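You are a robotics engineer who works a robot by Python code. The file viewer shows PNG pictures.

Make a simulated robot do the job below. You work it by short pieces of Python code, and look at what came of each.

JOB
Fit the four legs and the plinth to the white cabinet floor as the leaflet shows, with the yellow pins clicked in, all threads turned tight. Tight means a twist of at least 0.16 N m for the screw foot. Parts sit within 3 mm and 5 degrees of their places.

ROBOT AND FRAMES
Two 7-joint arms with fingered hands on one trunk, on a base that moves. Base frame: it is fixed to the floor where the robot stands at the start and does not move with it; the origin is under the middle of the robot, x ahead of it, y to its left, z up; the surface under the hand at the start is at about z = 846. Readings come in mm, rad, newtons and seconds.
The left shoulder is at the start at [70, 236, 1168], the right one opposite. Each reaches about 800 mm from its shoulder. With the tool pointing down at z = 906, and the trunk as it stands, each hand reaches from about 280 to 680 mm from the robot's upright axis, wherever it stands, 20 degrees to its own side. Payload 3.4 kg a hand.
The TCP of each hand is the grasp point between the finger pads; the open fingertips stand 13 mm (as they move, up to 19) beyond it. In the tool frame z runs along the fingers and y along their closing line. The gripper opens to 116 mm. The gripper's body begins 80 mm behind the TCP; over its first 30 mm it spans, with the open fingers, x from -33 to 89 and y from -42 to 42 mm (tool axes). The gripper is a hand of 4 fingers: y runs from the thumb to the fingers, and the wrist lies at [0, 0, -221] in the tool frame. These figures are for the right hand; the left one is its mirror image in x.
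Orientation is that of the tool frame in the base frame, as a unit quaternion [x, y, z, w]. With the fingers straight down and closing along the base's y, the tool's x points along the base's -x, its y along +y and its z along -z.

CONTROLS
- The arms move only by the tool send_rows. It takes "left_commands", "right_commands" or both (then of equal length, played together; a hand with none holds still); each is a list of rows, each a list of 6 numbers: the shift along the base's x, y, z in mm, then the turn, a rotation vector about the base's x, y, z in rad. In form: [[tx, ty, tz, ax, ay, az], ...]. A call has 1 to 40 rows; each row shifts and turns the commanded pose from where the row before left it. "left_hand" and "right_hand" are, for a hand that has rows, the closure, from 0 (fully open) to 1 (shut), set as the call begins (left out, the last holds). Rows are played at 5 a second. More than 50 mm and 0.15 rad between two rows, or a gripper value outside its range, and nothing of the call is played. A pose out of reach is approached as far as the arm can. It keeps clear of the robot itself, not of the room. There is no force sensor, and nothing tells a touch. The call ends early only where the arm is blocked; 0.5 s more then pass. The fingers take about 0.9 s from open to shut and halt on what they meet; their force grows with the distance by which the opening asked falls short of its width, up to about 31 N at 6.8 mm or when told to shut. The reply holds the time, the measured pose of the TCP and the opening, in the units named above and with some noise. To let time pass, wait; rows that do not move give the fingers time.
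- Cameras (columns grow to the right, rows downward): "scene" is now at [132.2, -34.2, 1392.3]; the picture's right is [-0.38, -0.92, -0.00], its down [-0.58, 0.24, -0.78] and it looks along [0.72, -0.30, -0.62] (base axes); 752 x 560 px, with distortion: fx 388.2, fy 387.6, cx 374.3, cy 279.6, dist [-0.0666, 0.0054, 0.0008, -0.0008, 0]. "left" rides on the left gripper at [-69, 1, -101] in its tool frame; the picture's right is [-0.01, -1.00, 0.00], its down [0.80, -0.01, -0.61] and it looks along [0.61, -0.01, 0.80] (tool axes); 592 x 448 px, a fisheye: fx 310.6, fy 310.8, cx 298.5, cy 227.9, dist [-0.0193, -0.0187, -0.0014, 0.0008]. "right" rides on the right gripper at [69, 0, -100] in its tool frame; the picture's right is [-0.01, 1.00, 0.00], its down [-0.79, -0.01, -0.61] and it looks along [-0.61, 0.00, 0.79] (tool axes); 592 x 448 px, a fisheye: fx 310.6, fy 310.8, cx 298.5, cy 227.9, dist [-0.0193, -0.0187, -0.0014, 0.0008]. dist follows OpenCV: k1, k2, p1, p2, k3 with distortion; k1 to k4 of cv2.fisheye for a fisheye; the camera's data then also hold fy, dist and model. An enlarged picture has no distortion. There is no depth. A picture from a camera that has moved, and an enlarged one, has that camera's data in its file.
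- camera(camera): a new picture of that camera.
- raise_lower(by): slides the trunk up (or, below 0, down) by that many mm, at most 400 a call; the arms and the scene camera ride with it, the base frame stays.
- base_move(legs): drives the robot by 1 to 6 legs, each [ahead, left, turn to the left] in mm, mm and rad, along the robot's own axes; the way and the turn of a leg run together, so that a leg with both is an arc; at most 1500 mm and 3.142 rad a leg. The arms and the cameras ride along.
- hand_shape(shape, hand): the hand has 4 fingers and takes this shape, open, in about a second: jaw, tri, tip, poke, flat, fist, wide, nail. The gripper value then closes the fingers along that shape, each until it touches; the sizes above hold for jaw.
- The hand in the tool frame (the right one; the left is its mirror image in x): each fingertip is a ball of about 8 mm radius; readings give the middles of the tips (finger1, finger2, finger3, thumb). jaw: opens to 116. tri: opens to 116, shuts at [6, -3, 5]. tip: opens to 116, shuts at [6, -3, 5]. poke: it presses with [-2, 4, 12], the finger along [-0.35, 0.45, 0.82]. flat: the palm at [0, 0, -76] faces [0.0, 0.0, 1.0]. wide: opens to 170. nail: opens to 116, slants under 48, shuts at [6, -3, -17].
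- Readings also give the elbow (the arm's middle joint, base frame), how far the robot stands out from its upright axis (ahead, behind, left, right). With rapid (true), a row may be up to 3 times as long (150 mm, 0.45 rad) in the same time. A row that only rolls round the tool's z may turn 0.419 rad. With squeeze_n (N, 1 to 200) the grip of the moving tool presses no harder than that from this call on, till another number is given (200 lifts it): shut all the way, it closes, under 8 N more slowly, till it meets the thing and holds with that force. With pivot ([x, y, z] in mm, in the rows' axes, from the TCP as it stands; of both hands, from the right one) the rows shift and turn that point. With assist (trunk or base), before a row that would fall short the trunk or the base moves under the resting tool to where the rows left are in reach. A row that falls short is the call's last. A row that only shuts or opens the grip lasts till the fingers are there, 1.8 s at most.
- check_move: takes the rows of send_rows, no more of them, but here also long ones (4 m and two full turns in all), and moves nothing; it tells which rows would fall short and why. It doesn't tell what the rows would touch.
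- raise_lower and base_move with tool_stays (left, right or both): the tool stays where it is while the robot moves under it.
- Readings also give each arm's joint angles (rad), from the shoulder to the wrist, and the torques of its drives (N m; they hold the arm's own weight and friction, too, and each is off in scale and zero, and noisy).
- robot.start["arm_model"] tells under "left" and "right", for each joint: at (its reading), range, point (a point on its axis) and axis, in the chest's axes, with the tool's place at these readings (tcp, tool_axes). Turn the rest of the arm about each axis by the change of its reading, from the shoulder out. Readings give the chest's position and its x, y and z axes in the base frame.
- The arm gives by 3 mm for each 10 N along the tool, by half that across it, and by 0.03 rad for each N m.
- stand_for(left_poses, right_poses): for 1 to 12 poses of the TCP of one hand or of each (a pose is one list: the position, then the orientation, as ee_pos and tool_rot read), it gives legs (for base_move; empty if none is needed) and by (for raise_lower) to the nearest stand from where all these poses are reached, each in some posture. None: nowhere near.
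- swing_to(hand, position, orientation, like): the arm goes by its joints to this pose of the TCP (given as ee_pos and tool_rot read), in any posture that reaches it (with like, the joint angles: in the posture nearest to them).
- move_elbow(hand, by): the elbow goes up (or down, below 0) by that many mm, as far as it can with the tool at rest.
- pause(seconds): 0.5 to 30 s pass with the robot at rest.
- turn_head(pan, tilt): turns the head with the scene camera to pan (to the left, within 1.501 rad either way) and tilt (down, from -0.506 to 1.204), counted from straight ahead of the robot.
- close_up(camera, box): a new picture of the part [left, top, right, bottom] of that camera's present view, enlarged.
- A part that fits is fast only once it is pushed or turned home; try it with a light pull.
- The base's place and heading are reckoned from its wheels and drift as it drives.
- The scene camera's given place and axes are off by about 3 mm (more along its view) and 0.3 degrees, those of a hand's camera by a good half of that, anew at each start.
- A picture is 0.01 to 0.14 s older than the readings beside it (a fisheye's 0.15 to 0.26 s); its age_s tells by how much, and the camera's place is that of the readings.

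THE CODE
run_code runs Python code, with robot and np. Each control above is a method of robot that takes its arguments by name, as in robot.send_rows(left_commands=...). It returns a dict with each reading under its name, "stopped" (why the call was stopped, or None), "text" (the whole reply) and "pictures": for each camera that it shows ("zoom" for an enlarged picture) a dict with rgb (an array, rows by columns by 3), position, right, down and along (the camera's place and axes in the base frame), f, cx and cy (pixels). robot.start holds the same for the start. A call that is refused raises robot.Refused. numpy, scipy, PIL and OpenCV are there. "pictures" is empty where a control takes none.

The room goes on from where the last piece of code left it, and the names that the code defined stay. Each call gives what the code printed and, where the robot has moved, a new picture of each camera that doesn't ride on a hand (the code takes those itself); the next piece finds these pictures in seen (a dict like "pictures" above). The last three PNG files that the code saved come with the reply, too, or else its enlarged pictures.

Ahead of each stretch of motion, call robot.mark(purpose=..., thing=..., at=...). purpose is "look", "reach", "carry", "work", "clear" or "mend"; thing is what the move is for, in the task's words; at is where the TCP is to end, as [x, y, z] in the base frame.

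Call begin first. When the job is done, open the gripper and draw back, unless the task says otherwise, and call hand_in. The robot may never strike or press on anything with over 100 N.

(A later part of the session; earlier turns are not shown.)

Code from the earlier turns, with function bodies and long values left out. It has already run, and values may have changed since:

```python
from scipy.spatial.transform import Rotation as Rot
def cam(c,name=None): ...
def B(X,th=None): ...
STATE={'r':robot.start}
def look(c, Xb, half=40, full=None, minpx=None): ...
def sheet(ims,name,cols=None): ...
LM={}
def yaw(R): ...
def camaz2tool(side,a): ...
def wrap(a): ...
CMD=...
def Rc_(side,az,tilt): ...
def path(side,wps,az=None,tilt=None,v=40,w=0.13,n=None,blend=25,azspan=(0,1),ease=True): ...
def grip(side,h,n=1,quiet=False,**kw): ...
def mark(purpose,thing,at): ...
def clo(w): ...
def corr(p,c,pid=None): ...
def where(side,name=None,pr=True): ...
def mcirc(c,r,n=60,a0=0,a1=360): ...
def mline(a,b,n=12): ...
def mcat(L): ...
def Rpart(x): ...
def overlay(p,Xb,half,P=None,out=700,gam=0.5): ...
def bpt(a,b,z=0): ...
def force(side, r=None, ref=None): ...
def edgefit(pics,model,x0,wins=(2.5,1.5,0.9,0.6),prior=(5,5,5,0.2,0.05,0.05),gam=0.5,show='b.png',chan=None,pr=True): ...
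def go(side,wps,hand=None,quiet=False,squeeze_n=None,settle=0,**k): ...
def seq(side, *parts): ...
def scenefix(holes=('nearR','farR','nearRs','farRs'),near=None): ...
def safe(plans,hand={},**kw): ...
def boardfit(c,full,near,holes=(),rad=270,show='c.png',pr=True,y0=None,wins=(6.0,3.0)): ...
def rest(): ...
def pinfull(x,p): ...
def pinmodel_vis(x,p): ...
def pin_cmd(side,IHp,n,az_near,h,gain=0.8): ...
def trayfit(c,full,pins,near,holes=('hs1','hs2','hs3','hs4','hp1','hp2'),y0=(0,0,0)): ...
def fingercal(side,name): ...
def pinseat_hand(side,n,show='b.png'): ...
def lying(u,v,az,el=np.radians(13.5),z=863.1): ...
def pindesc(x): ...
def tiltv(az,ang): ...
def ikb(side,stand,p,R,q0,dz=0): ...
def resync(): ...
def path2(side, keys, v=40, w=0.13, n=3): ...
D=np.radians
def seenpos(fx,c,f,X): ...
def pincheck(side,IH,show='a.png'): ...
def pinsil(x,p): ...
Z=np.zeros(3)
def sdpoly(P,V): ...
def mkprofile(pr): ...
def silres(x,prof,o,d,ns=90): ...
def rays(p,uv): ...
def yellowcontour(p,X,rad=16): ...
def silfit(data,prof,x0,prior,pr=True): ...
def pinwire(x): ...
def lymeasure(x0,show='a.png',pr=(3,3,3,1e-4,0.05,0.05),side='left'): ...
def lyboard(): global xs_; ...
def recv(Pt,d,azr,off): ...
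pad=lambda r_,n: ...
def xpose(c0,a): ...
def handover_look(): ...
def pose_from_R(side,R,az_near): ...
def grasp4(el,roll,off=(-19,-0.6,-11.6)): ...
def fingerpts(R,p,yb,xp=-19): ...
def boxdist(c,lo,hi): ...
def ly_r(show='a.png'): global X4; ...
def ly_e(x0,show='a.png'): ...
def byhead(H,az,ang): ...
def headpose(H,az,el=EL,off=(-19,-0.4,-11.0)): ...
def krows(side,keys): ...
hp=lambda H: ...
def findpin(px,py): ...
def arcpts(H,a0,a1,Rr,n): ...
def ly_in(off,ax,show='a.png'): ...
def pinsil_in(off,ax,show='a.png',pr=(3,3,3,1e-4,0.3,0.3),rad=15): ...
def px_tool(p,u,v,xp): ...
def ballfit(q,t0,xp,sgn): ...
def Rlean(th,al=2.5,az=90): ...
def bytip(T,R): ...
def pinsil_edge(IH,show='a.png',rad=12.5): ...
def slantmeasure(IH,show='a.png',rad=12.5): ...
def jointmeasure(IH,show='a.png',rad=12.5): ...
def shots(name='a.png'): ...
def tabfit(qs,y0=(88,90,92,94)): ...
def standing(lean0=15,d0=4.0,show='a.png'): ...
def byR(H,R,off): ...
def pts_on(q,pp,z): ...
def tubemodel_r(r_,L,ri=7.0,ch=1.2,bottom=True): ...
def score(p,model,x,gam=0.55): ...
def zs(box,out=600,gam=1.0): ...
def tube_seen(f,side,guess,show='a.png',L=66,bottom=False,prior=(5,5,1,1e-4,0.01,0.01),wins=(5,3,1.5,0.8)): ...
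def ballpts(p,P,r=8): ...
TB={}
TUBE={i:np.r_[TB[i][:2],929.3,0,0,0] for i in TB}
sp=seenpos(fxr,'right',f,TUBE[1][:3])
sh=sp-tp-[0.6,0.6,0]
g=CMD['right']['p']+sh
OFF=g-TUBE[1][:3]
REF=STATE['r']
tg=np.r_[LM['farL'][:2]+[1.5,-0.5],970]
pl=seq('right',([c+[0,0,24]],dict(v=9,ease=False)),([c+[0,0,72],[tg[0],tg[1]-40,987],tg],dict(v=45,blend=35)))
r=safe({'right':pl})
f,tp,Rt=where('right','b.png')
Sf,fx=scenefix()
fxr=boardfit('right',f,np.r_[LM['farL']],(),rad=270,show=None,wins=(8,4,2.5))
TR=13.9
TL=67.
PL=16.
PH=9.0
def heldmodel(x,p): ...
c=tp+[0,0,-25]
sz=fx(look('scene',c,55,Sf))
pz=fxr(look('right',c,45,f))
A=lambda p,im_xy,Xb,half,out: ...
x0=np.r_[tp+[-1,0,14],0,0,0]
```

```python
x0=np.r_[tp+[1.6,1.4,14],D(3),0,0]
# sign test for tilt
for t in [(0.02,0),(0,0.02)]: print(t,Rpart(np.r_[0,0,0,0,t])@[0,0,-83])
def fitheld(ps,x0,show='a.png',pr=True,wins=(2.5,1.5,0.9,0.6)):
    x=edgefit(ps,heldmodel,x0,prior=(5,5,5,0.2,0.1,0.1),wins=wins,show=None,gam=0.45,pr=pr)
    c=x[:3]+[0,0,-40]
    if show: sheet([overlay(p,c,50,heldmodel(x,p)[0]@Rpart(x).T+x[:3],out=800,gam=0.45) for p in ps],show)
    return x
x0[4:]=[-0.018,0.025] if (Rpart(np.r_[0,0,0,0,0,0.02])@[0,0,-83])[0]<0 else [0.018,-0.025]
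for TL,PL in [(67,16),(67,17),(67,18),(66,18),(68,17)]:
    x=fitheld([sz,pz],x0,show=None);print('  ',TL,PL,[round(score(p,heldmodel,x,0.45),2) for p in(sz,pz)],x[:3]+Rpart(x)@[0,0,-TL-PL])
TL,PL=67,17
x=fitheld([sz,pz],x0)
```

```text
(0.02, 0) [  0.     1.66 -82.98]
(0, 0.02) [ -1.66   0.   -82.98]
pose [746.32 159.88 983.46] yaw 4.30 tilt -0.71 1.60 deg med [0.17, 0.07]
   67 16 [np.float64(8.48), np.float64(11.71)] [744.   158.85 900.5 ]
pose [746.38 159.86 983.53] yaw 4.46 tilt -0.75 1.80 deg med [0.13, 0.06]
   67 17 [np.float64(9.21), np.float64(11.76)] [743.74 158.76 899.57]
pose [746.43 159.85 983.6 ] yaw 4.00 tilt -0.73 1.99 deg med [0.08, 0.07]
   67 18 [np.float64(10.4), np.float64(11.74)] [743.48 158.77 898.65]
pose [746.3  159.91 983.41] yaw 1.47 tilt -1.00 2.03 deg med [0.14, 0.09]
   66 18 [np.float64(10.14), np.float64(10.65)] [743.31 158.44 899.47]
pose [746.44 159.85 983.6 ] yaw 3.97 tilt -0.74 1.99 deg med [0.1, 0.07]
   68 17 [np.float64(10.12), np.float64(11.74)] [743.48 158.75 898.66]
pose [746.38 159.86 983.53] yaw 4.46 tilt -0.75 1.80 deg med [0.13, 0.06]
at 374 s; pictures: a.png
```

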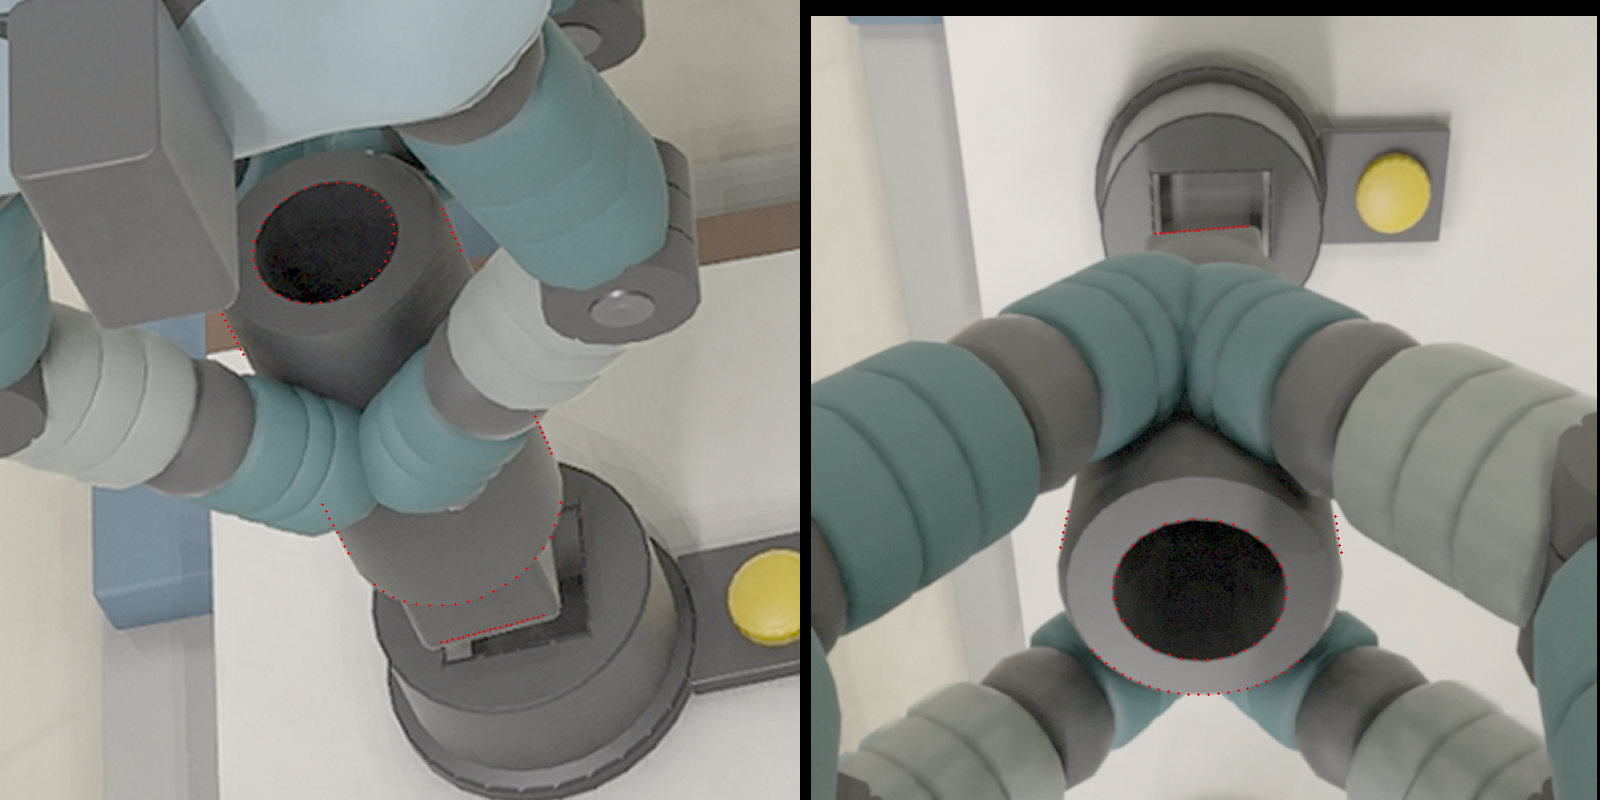

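```python
TL,PL=67,18
SYAW={'farL':0.6,'nearL':-0.15,'farR':0.2,'nearR':-0.7}
def align(side,x,E_loc,target,yaw_t,tp,gain=1.0):
    # command that brings local point E_loc of the held part (pose x) to target, upright, with yaw_t
    R=Rpart(x);E=x[:3]+R@np.array(E_loc,float);dR=Rot.from_euler('z',yaw_t).as_matrix()@R.T
    dR=Rot.from_rotvec(gain*Rot.from_matrix(dR).as_rotvec()).as_matrix()
    c=CMD[side];Rn=dR@Rc_(side,c['az'],c['tilt']);pn=np.array(target)+dR@(tp-E)+(c['p']-tp)
    z=-Rn[:,2];ax=np.cross([0,0,1.],z);tl=ax/max(np.linalg.norm(ax),1e-9)*np.arccos(np.clip(z[2],-1,1))
    R0=Rot.from_rotvec(-tl).as_matrix()@Rn;az=c['az']+wrap(yaw(R0)-camaz2tool(side,c['az']))
    return pn,az,tl
x=fitheld([sz,pz],x,show=None)
pn,az,tl=align('right',x,[0,0,-TL-PL],[*LM['farL'][:2],891.0],D(SYAW['farL']),tp);print(pn,np.degrees(az),np.degrees(tl))
go('right',[pn],az=az,tilt=tl,v=6,w=0.04,n=3)
def meas_held(near,xg,show='a.png'):
    global f,tp,Rt,Sf,fx,fxr,sz,pz
    rest();f,tp,Rt=where('right');Sf,fx=scenefix();fxr=boardfit('right',f,np.array(near),(),rad=270,show=None,wins=(8,4,2.5))
    c=tp+[0,0,-25];sz=fx(look('scene',c,55,Sf));pz=fxr(look('right',c,45,f))
    if callable(xg): xg=xg(tp,Rt,fxr)
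    x=fitheld([sz,pz],xg,show=show);E=x[:3]+Rpart(x)@[0,0,-TL-PL];print('peg end',E,'off',E[:2]-np.array(near)[:2]);return x
x=meas_held(LM['farL'],np.r_[LM['farL'][:2],891+85,0,0,0])
```

```text
pose [746.44 159.85 983.59] yaw 4.01 tilt -0.73 1.99 deg med [0.09, 0.07]
[750.15 154.   962.33] 356.592532572596 [ 0.61 -2.03  0.  ]
right t 376.0 cmd [750.15 154.   962.33] az356.6 err [-2.87  1.   -0.03] rot(mrad) [-4.38 -0.2   6.15] w 0.1 
   q [ 1.31 -0.15 -1.74  1.02 -1.76  1.31 -0.29] tq [12.86 -1.3   4.91  0.44 -0.14 -0.06  0.07] elbow [ 610.69 -112.45 1263.7 ]
right camTCP [747.61 156.03 962.86] err [-2.54  2.03  0.53] rot [-4.6   0.82  4.32]
scene board seen off by [-0.13 -0.81 -0.53] mrad [ 1.33 -1.01  2.67] n(u,v) 233 225 of 458 med mm 0.01 
right board seen off by [ 0.92  1.17 -0.19] mrad [-2.08  1.04 -1.84] n(u,v) 115 73 of 189 med mm 0.02 
pose [749.11 155.72 975.48] yaw 0.40 tilt 0.50 0.18 deg med [0.05, 0.09]
peg end [748.84 156.46 890.48] off [ 1.5  -0.58]
at 376 s; pictures: scene, a.png
```

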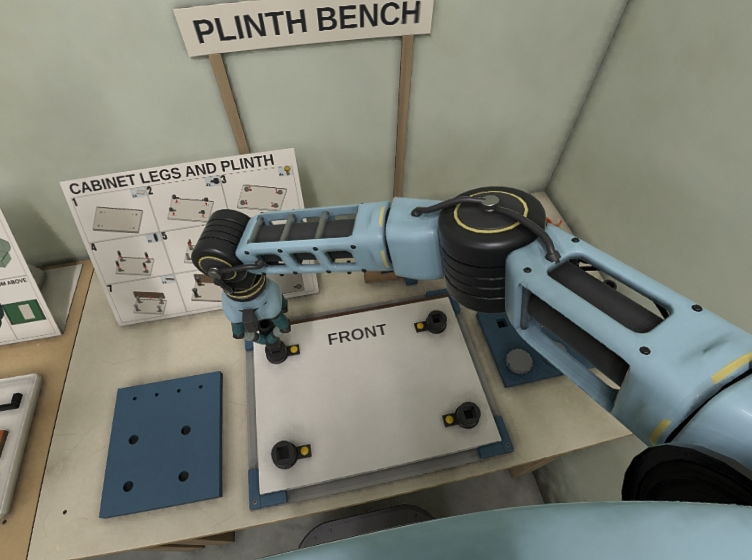

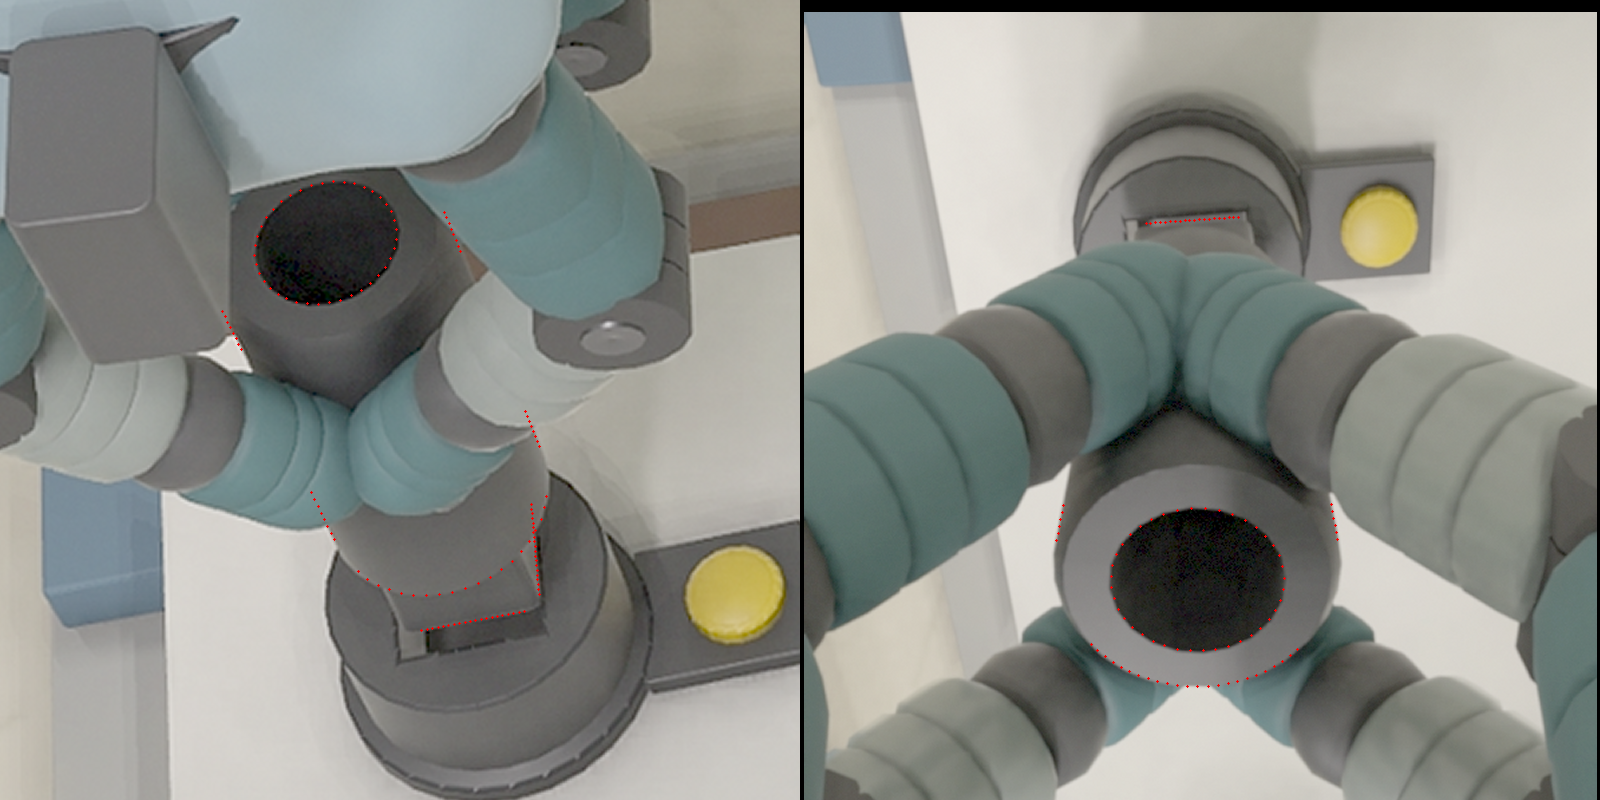

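```python
REF=STATE['r']
c=CMD['right']['p']+[-1.6,0.6,0]
r=go('right',[c+[0,0,-1],c+[0,0,-8]],v=3,ease=False,blend=0.5)
print(force('right',None,REF))
x=meas_held(LM['farL'],np.r_[LM['farL'][:2],x[2]-8,0,0,0]);print(force('right',None,REF))
```

```text
right t 377.4 cmd [748.55 154.6  954.33] az356.6 err [-0.86  0.33  0.87] rot(mrad) [-4.38 -0.2   6.15] w 0.1 
   q [ 1.29 -0.16 -1.75  1.   -1.77  1.29 -0.3 ] tq [12.03 -1.99  4.62  0.23 -0.19 -0.08  0.02] elbow [ 606.16 -113.04 1260.9 ]
[-0.27 -0.21  1.01]
right camTCP [745.73 155.06 954.16] err [-2.82  0.46 -0.17] rot [-5.67 -2.06  6.18]
scene board seen off by [-0.13 -0.81 -0.49] mrad [ 1.56 -0.63  2.78] n(u,v) 234 235 of 469 med mm 0.01 
right board seen off by [ 0.12 -0.31  0.06] mrad [ 0.06 -0.37 -3.12] n(u,v) 85 73 of 159 med mm 0.02 
pose [748.44 155.83 966.89] yaw -8.93 tilt 1.07 0.08 deg med [0.16, 0.07]
peg end [748.31 157.41 881.91] off [0.97 0.37]
[-0.07  0.28  0.05]
at 378 s; pictures: scene, a.png
```

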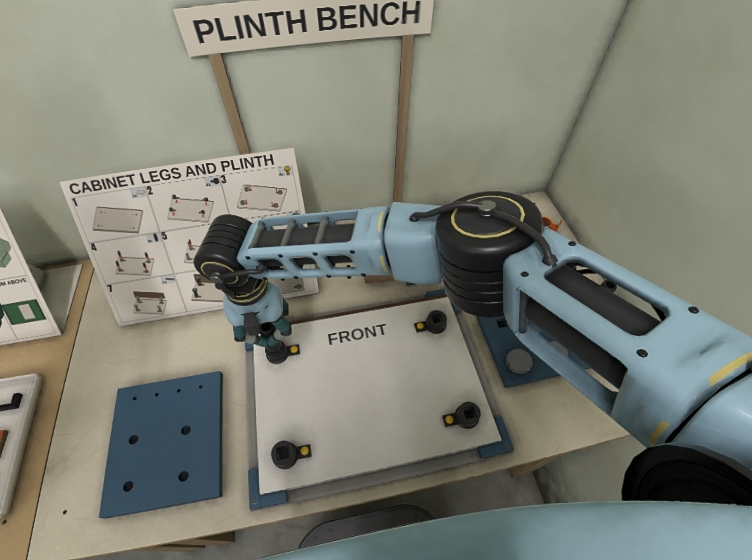

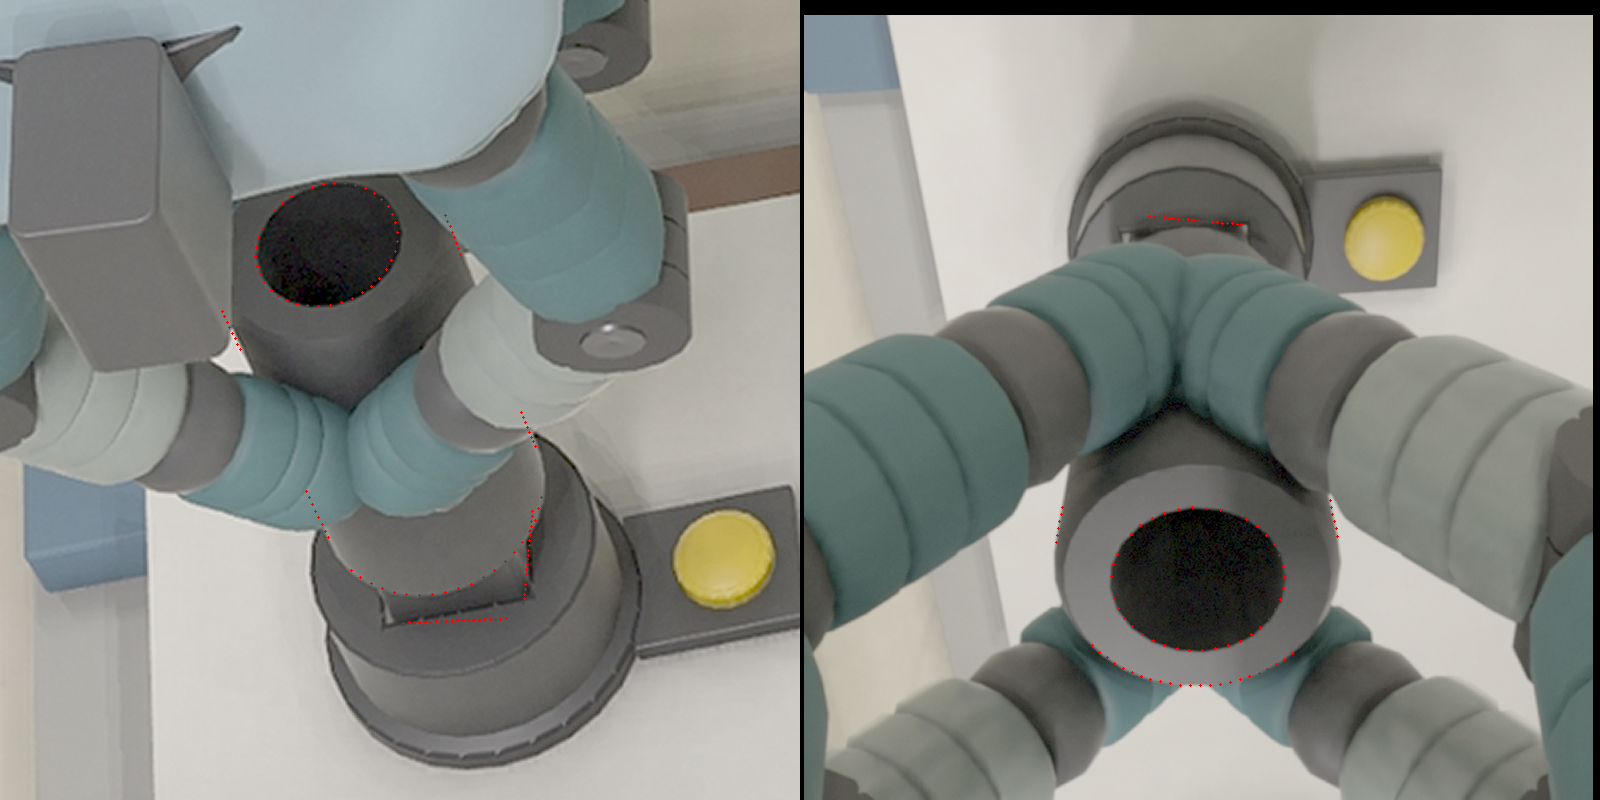

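```python
def tubetop(side='right',xg=None):
    # tube's top in the hand picture, with the bore circle only (height from the scene picture too)
    global f,tp,Rt
    f,tp,Rt=where(side,pr=False);return tp
mark('work','black tube 1',CMD['right']['p']+[0,0,-18])
c=CMD['right']['p']+[-0.6,1.0,0]
r=go('right',[c+[0,0,-15]],v=4,ease=False,squeeze_n=16,hand=1.0,settle=1)
print(force('right',None,REF),r['right_fingertips'])
def topmodel(x,p):
    v=Rpart(x).T@(B(p['position'])-x[:3]);az=np.degrees(np.arctan2(v[1],v[0]))
    return mcirc((0,0,0),8.3,40) if v[2]>300 else mcat([mcirc((0,0,0),8.3,40),mcirc((0,0,-0.1),TR-0.9,24,az+125,az+235)])
def meas_top(near,zg,show='a.png',pr=False):
    global f,tp,Rt,Sf,fx,fxr,sz,pz
    f,tp,Rt=where('right',pr=pr);Sf=cam('scene');fx=boardfit('scene',Sf,bpt(0,0),(),rad=400,show=None,pr=pr);fxr=boardfit('right',f,np.array(near),(),rad=270,show=None,wins=(8,4,2.5),pr=pr)
    c=np.r_[near[:2],zg];sz=fx(look('scene',c+[0,0,-40],55,Sf));pz=fxr(look('right',c+[0,0,-30],45,f))
    x=edgefit([sz,pz],topmodel,[*c,0,0,0],prior=(5,5,5,1e-4,1e-4,1e-4),wins=(3,1.5,0.8),show=None,gam=0.45)
    if show: sheet([overlay(p,c+[0,0,-40],50,topmodel(x,p)[0]+x[:3],out=800,gam=0.45) for p in (sz,pz)],show)
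    print('top above TCP',x[2]-tp[2],'tcp z err',tp[2]-CMD['right']['p'][2]);return x
x=meas_top(LM['farL'],955)
```

```text
right t 379.0 cmd [747.95 155.6  939.33] az356.6 err [-1.27  0.21  0.57] rot(mrad) [-4.38 -0.2   6.15] w 0.1 
   q [ 1.26 -0.18 -1.77  0.96 -1.78  1.27 -0.32] tq [12.   -1.53  4.18  0.57 -0.19 -0.09  0.04] elbow [ 600.64 -104.31 1254.  ]
[-0.28 -0.16  1.88] [[19.2, 1.8, 3.9], [-18.4, 5.2, 2.8], [-19.0, -5.8, 2.8], [18.3, -6.4, 4.0]]
pose [747.77 156.21 954.13] yaw 0.00 tilt 0.00 0.00 deg med [0.14, 0.1]
top above TCP 14.021548164030605 tcp z err 0.7771817976095008
at 379 s; pictures: scene, a.png
```

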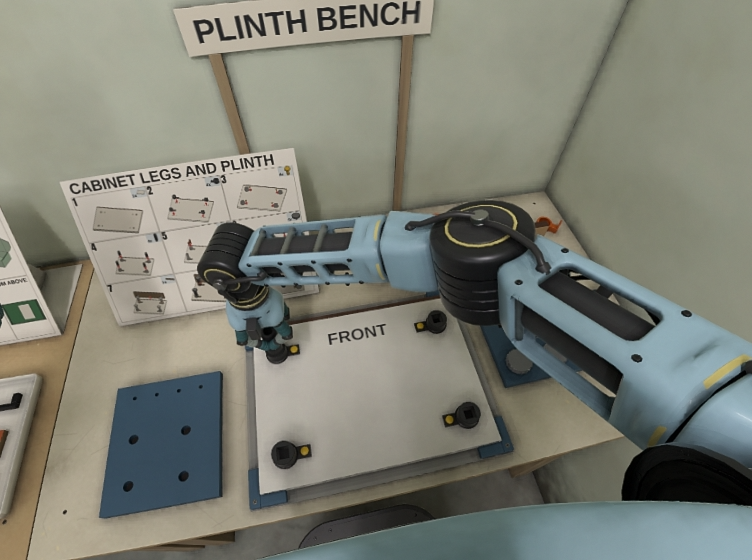

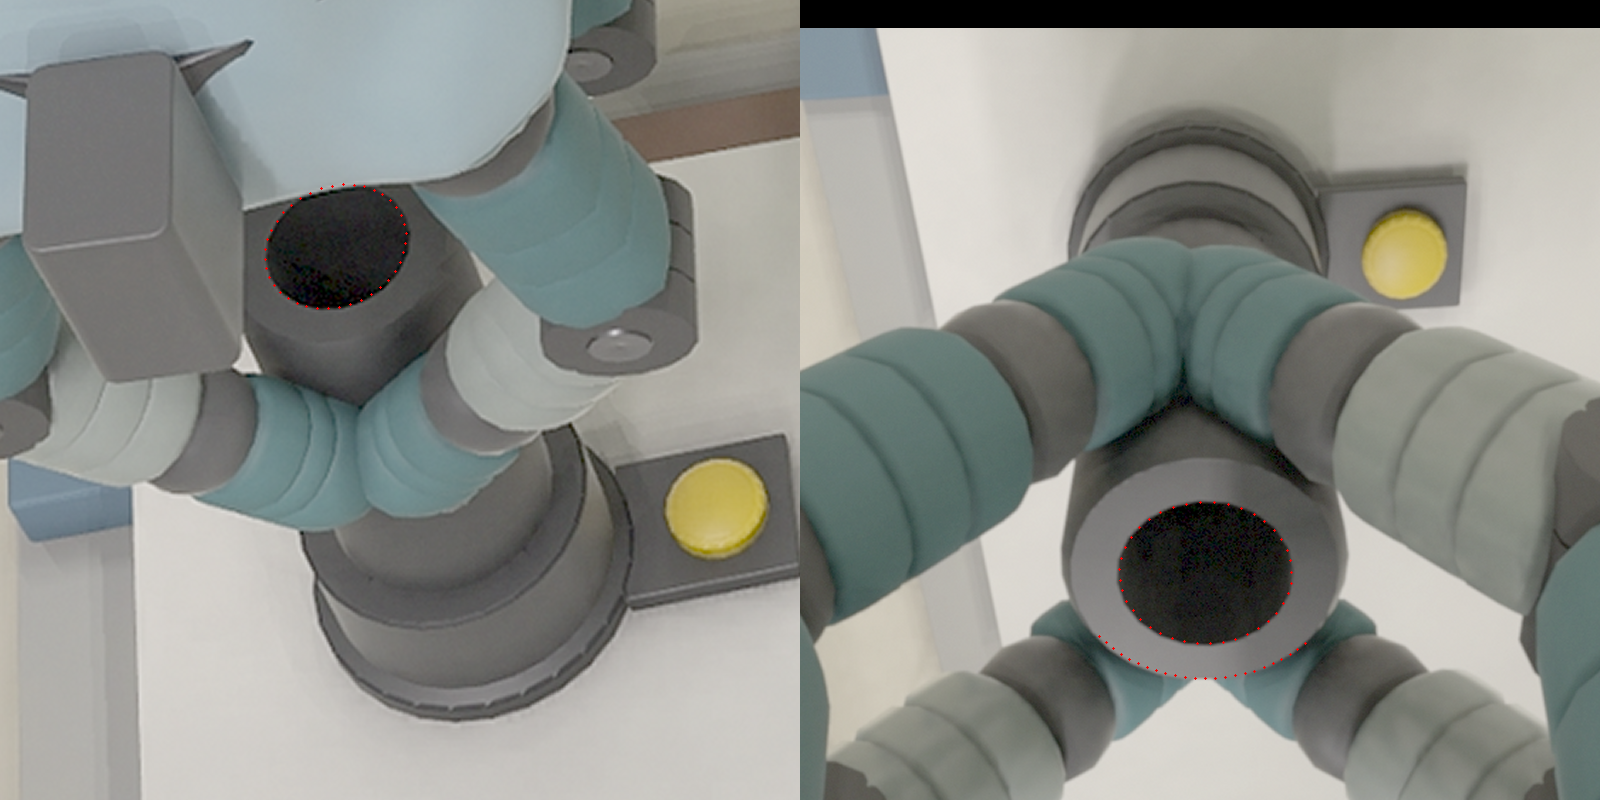

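```python
c=CMD['right']['p']
r=go('right',[c+[0,0,-7]],v=3.5,ease=False,settle=1)
print(force('right',None,REF),r['right_fingertips'])
x=meas_top(LM['farL'],954)
```

```text
right t 379.7 cmd [747.95 155.6  932.33] az356.6 err [-1.11 -0.18  5.47] rot(mrad) [-2.68 -5.96  6.15] w 0.1 
   q [ 1.26 -0.18 -1.77  0.95 -1.78  1.26 -0.32] tq [ 6.96 -0.64  1.26 -0.56  0.01  0.14 -0.04] elbow [ 601.81 -105.57 1250.1 ]
[ 0.21  0.4  13.84] [[18.6, 0.6, 4.2], [-18.5, 3.3, 1.7], [-19.3, -3.5, 1.9], [18.3, -6.4, 4.0]]
pose [748.36 157.45 952.31] yaw 0.00 tilt 0.00 -0.00 deg med [0.04, 0.03]
top above TCP 14.089956947716587 tcp z err 5.886484854052469
at 380 s; pictures: scene, a.png
```

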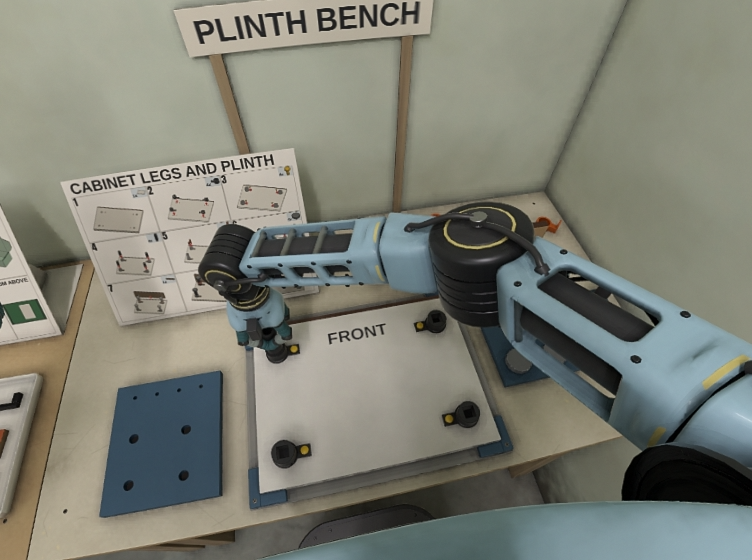

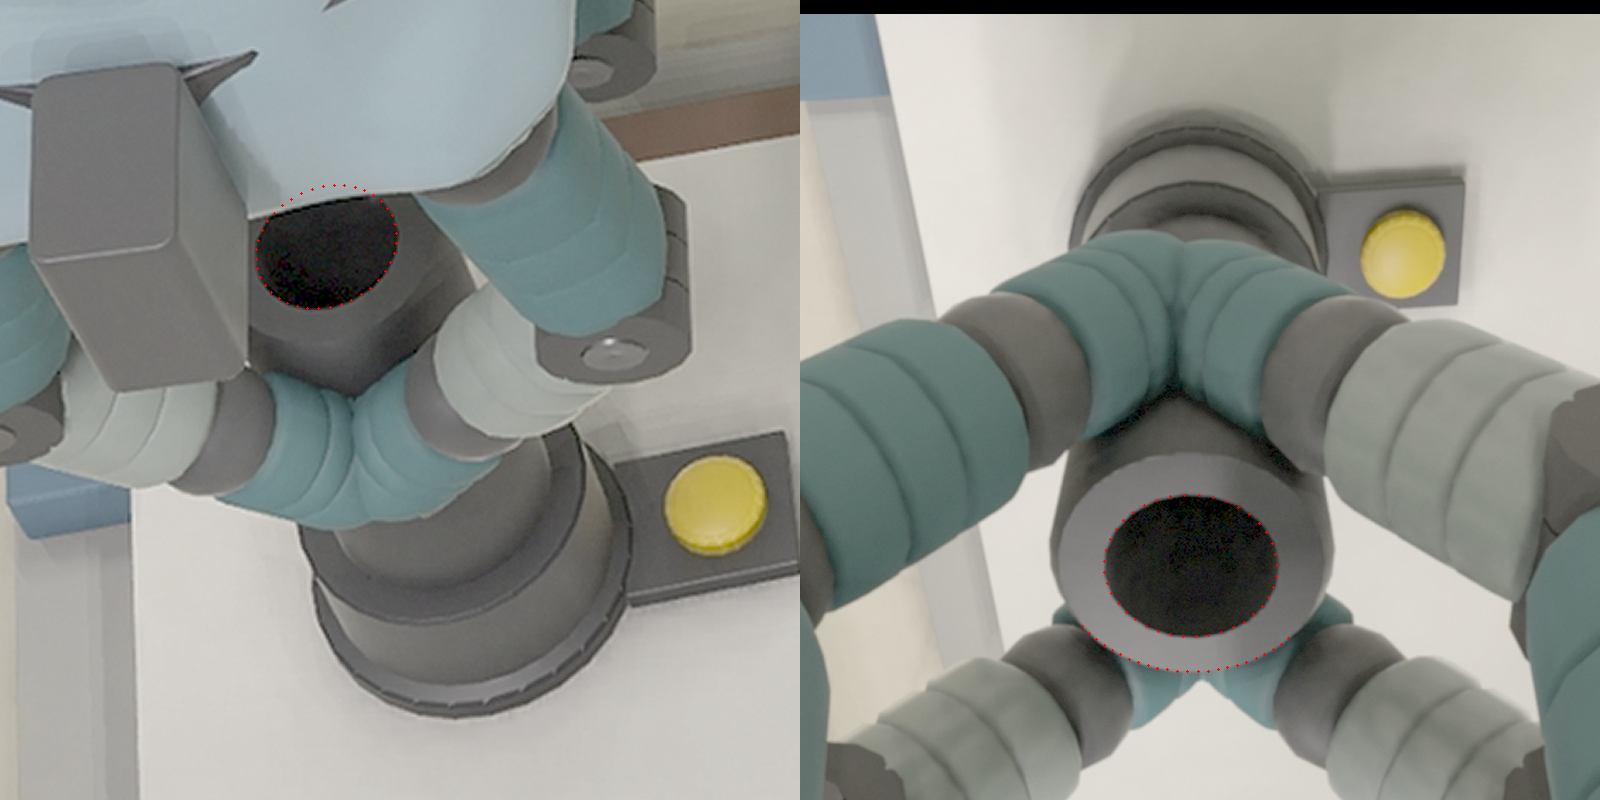

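```python
c=CMD['right']['p']
r=go('right',[c+[0,0,-3]],v=3.5,ease=False,settle=1)
print(force('right',None,REF),r['right_fingertips'])
x=meas_top(LM['farL'],953,show=None)
c=CMD['right']['p'].copy();c[2]=941.5
r=go('right',[c],v=4.5,ease=False,settle=2)
print(force('right',None,REF),r['right_fingertips'])
x=meas_top(LM['farL'],953)
```

```text
right t 380.6 cmd [747.95 155.6  929.33] az356.6 err [-0.37 -0.5   6.17] rot(mrad) [-1.33 -3.47  6.19] w 0.1 
   q [ 1.25 -0.19 -1.77  0.93 -1.78  1.25 -0.33] tq [ 5.39 -0.52  0.07 -0.5  -0.01  0.12  0.  ] elbow [ 601.58 -104.25 1250.1 ]
[ 0.1   0.18 18.27] [[19.0, 0.2, 2.7], [-19.3, 4.3, 2.6], [-19.3, -3.5, 1.9], [18.3, -6.4, 4.0]]
pose [747.97 157.69 952.58] yaw 0.00 tilt 0.00 -0.00 deg med [0.11, 0.04]
top above TCP 16.313274009068664 tcp z err 6.936171737349241
right t 381.7 cmd [747.95 155.6  941.5 ] az356.6 err [-1.83 -1.57 -1.  ] rot(mrad) [-3.76 -2.13  3.6 ] w 0.1 
   q [ 1.27 -0.17 -1.77  0.97 -1.78  1.27 -0.31] tq [12.08 -2.26  4.6   0.24  0.04  0.01 -0.04] elbow [ 603.61 -106.85 1252.8 ]
[ 0.67 -0.06  0.48] [[19.3, 0.4, 2.0], [-19.3, 4.3, 2.6], [-19.1, -2.4, 2.3], [18.3, -6.4, 4.0]]
pose [746.9  156.68 956.28] yaw -0.00 tilt 0.00 -0.00 deg med [0.09, 0.06]
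top above TCP 14.599288741532746 tcp z err 0.17740925292719112
at 382 s; pictures: scene, a.png
```

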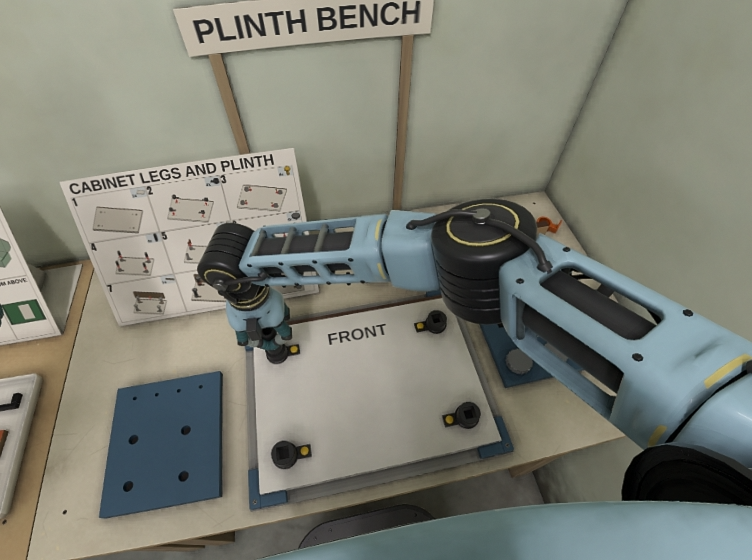

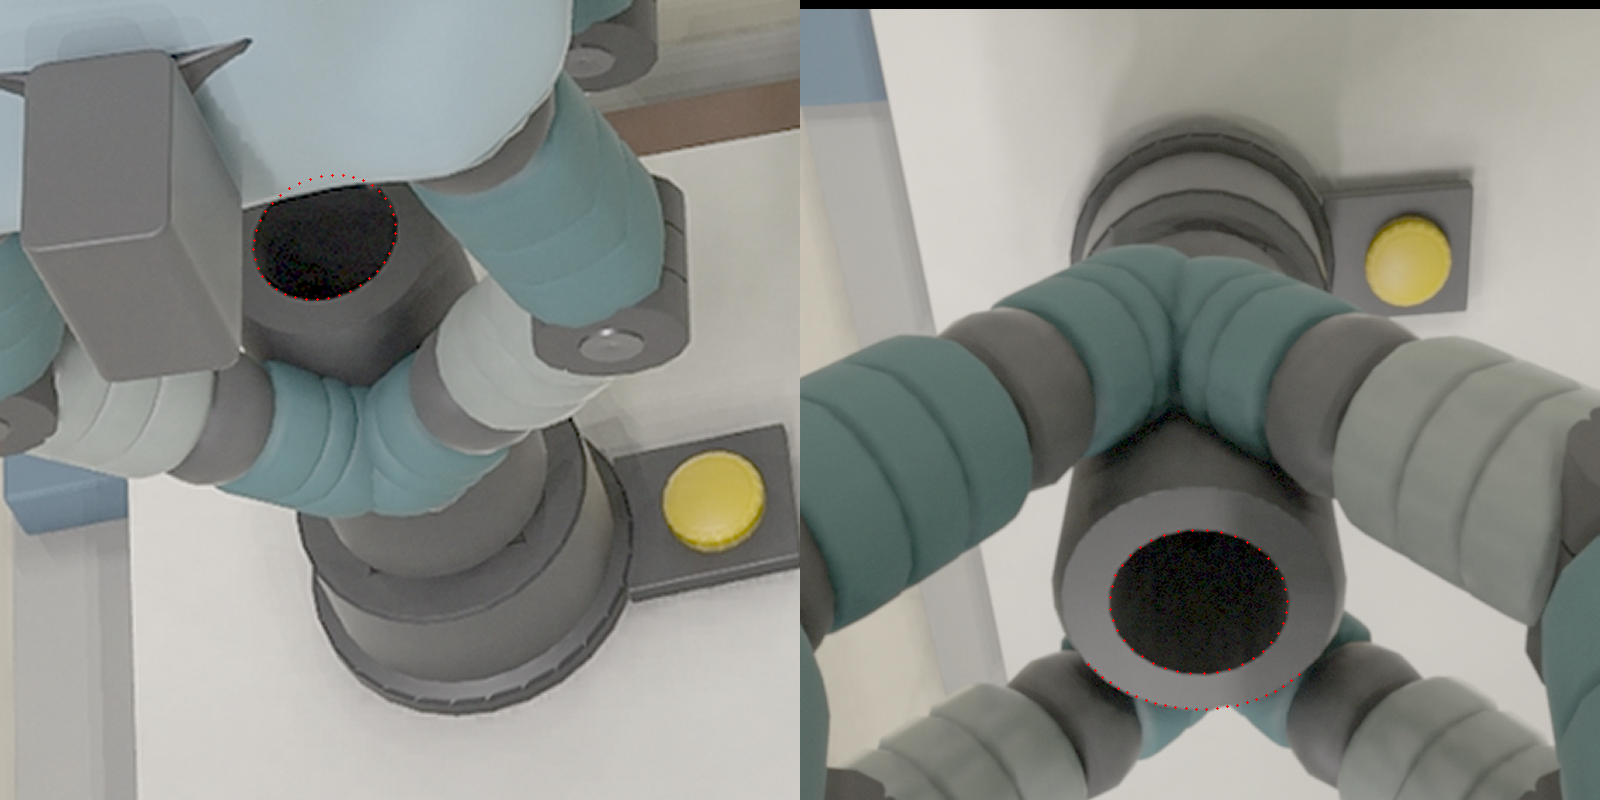

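```python
n='farL'
xs=edgefit([sz,pz],lambda x,p:mcirc((0,0,0),18.2,40,*( (100,300) if B(p['position'])[2]>1300 else (-60,60))),[*LM[n][:2],887.9,0,0,0],prior=(2,2,2,1e-4,1e-4,1e-4),wins=(1.5,0.8,0.5),show=None,gam=0.45)
v=B(sz['position'])-x[:3];az=np.degrees(np.arctan2(v[1],v[0]))
for L in np.arange(62,70,0.5):
    print(L,[round(score(sz,lambda x,p:mcirc((0,0,-L),r_,30,az-55,az+55),np.r_[LM[n][:2],x[2],0,0,0],0.45),2) for r_ in (13.0,13.5,14.0)])
c=np.r_[LM[n][:2],890]
sheet([overlay(sz,c,25,mcat([mcirc(xs[:3],18.2,60),mcirc(np.r_[LM[n][:2],x[2]-66],13.7,60)])[0],out=800,gam=0.45),overlay(pz,c,25,mcat([mcirc(xs[:3],18.2,60),mcirc(np.r_[LM[n][:2],x[2]-66],13.7,60)])[0],out=800,gam=0.45)],'a.png')
```

```text
pose [747.52 157.14 886.17] yaw -0.00 tilt -0.00 -0.00 deg med [0.04, 0.03]
62.0 [np.float64(1.42), np.float64(2.07), np.float64(2.8)]
62.5 [np.float64(1.73), np.float64(2.4), np.float64(3.11)]
63.0 [np.float64(2.02), np.float64(2.68), np.float64(3.65)]
63.5 [np.float64(2.34), np.float64(2.87), np.float64(4.95)]
64.0 [np.float64(2.61), np.float64(3.2), np.float64(7.22)]
64.5 [np.float64(2.79), np.float64(4.25), np.float64(9.17)]
65.0 [np.float64(3.01), np.float64(6.48), np.float64(9.54)]
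65.5 [np.float64(3.87), np.float64(8.99), np.float64(7.65)]
66.0 [np.float64(5.86), np.float64(9.45), np.float64(4.62)]
66.5 [np.float64(8.38), np.float64(7.72), np.float64(3.57)]
67.0 [np.float64(9.17), np.float64(5.09), np.float64(4.59)]
67.5 [np.float64(7.52), np.float64(3.97), np.float64(5.16)]
68.0 [np.float64(5.14), np.float64(4.22), np.float64(4.95)]
68.5 [np.float64(4.14), np.float64(4.73), np.float64(4.38)]
69.0 [np.float64(4.06), np.float64(4.73), np.float64(3.74)]
69.5 [np.float64(4.27), np.float64(4.26), np.float64(3.14)]
at 382 s; pictures: a.png
```

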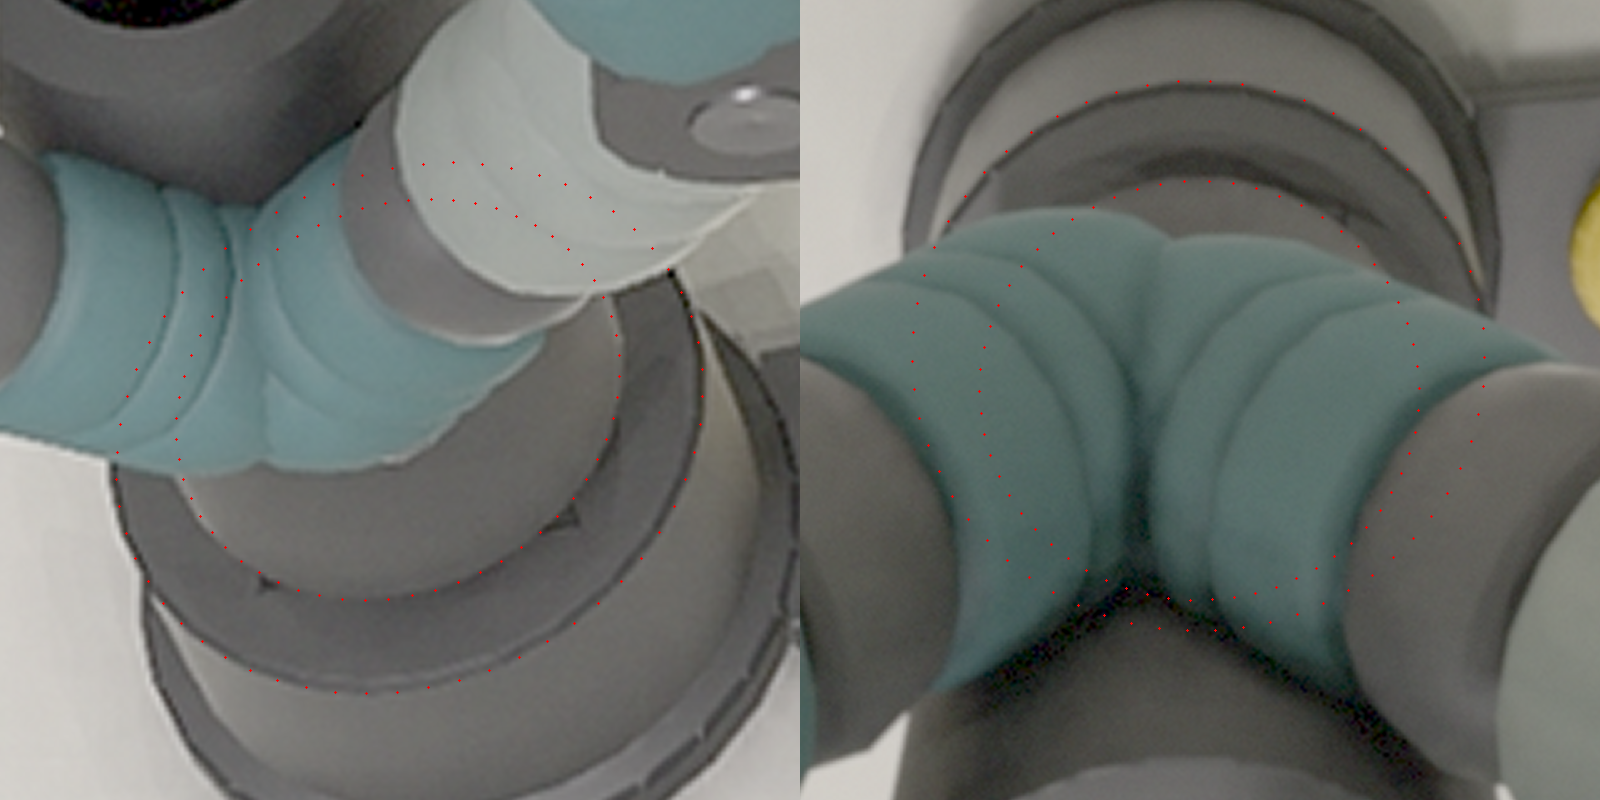

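```python
TL,PL,TR=65.,20.,14.
c=CMD['right']['p'].copy();c[2]=922.5;c[:2]+=[0,0.3]
r=go('right',[c],v=4,ease=False,settle=2,hand=1.0,squeeze_n=25)
print(force('right',None,REF),r['right_fingertips'])
x=meas_top(LM['farL'],953,show='b.png')
```

```text
right t 383.5 cmd [747.95 155.9  922.5 ] az356.6 err [0.46 0.43 2.5 ] rot(mrad) [-3.81 -2.12  6.15] w 0.1 
   q [ 1.23 -0.2  -1.78  0.9  -1.79  1.24 -0.34] tq [ 9.15 -1.73  2.58  0.04  0.    0.07 -0.02] elbow [ 598.62 -100.71 1247.  ]
[0.52 0.03 8.26] [[18.7, -0.3, 2.0], [-18.3, 4.8, 4.1], [-19.6, 0.0, 0.6], [18.8, -4.9, 3.9]]
pose [747.79 157.87 952.18] yaw -0.00 tilt 0.00 -0.00 deg med [0.2, 0.09]
top above TCP 27.913016986605044 tcp z err 1.7662536966805646
at 383 s; pictures: scene, b.png
```

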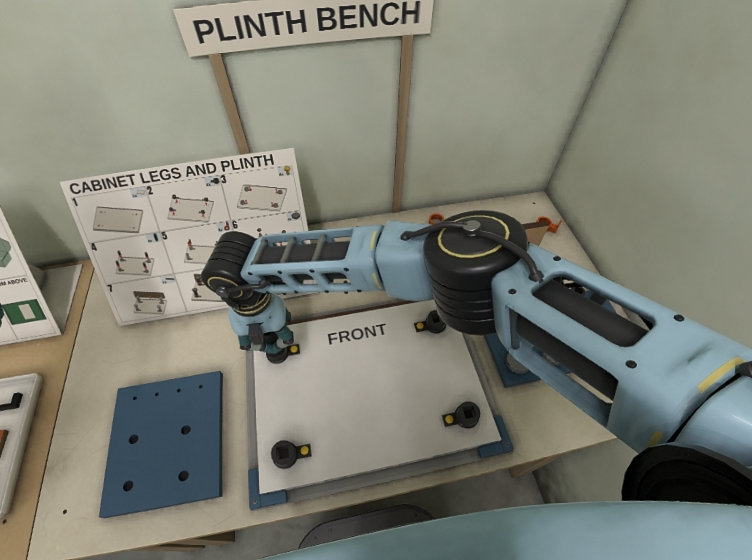

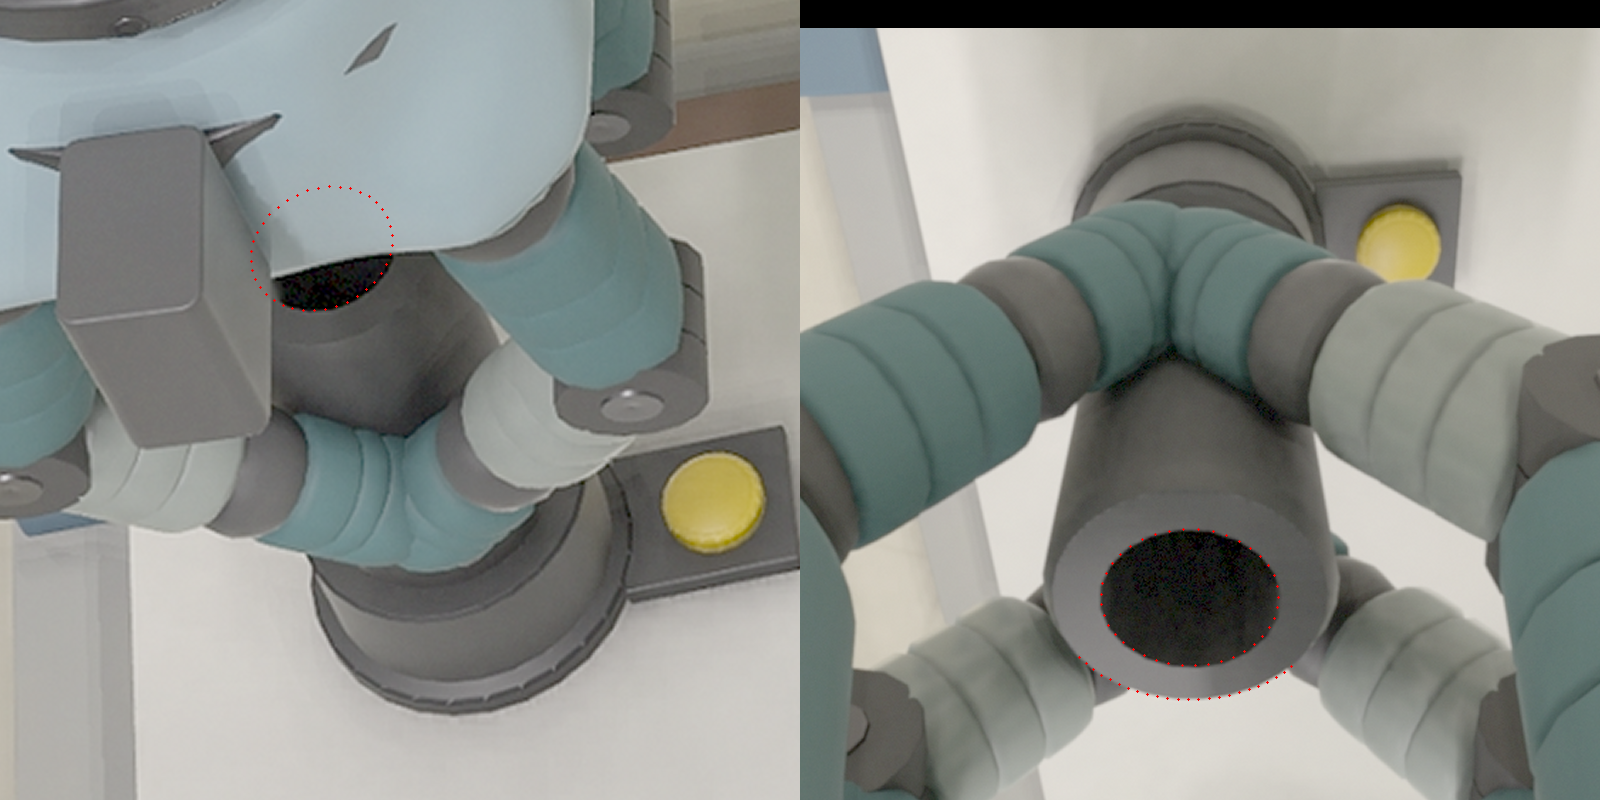

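```python
def to_tube(i,up=True):
    global f,tp,Rt
    T=TUBE[i][:3];c=CMD['right']['p']
    mark('clear','black tube %d'%(i-1),c+[0,0,60])
    go('right',[c+[0,0,1.5]],hand=clo(42),n=2,ease=False,quiet=True)
    mark('reach','black tube %d'%i,T+[1,-1,-14])
    pl=path('right',[[c[0],c[1],995],[T[0]+1,T[1]+15,995],[T[0]+1,T[1]-1,958]],az=D(360),tilt=Z,v=45,blend=30)
    safe({'right':pl});rest();f,tp,Rt=where('right','b.png')
    x,ps=tube_seen(f,'right',T+[2,1,-0.5],L=65,wins=(4,2,1))
    print('in tool',Rt.T@(x[:3]-tp));return x
def tube_seen(f,side,guess,show='a.png',L=65,wins=(4,2,1)):
    ps=[corr(look(side,np.array(guess)+[0,0,-20],45,f),side)]
    x=edgefit(ps,tubemodel_r(14,L,8.3,bottom=False),[*guess,0,0,0],prior=(5,5,0.3,1e-4,0.003,0.003),wins=wins,show=show,gam=0.45)
    return x,ps
x=to_tube(2)
```

```text
right t 389.2 cmd [ 726.15 -359.82  958.  ] az360.0 err [-0.82  0.4   2.4 ] rot(mrad) [1.28 2.52 3.68] w 43.1 
   q [ 1.35  1.27 -1.78  1.62 -1.67  1.15 -1.19] tq [ 8.2   1.8   5.57 -0.34 -0.11 -0.09  0.04] elbow [ 457.34 -436.05 1308.2 ]
right camTCP [ 723.93 -357.35  960.08] err [-2.22  2.47  2.08] rot [-1.52  1.73  4.55]
pose [ 726.3  -356.29  928.71] yaw 0.00 tilt -0.10 0.01 deg med [0.06]
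in tool [ 2.43 -1.09 31.36]
at 390 s; pictures: scene, b.png, a.png
```

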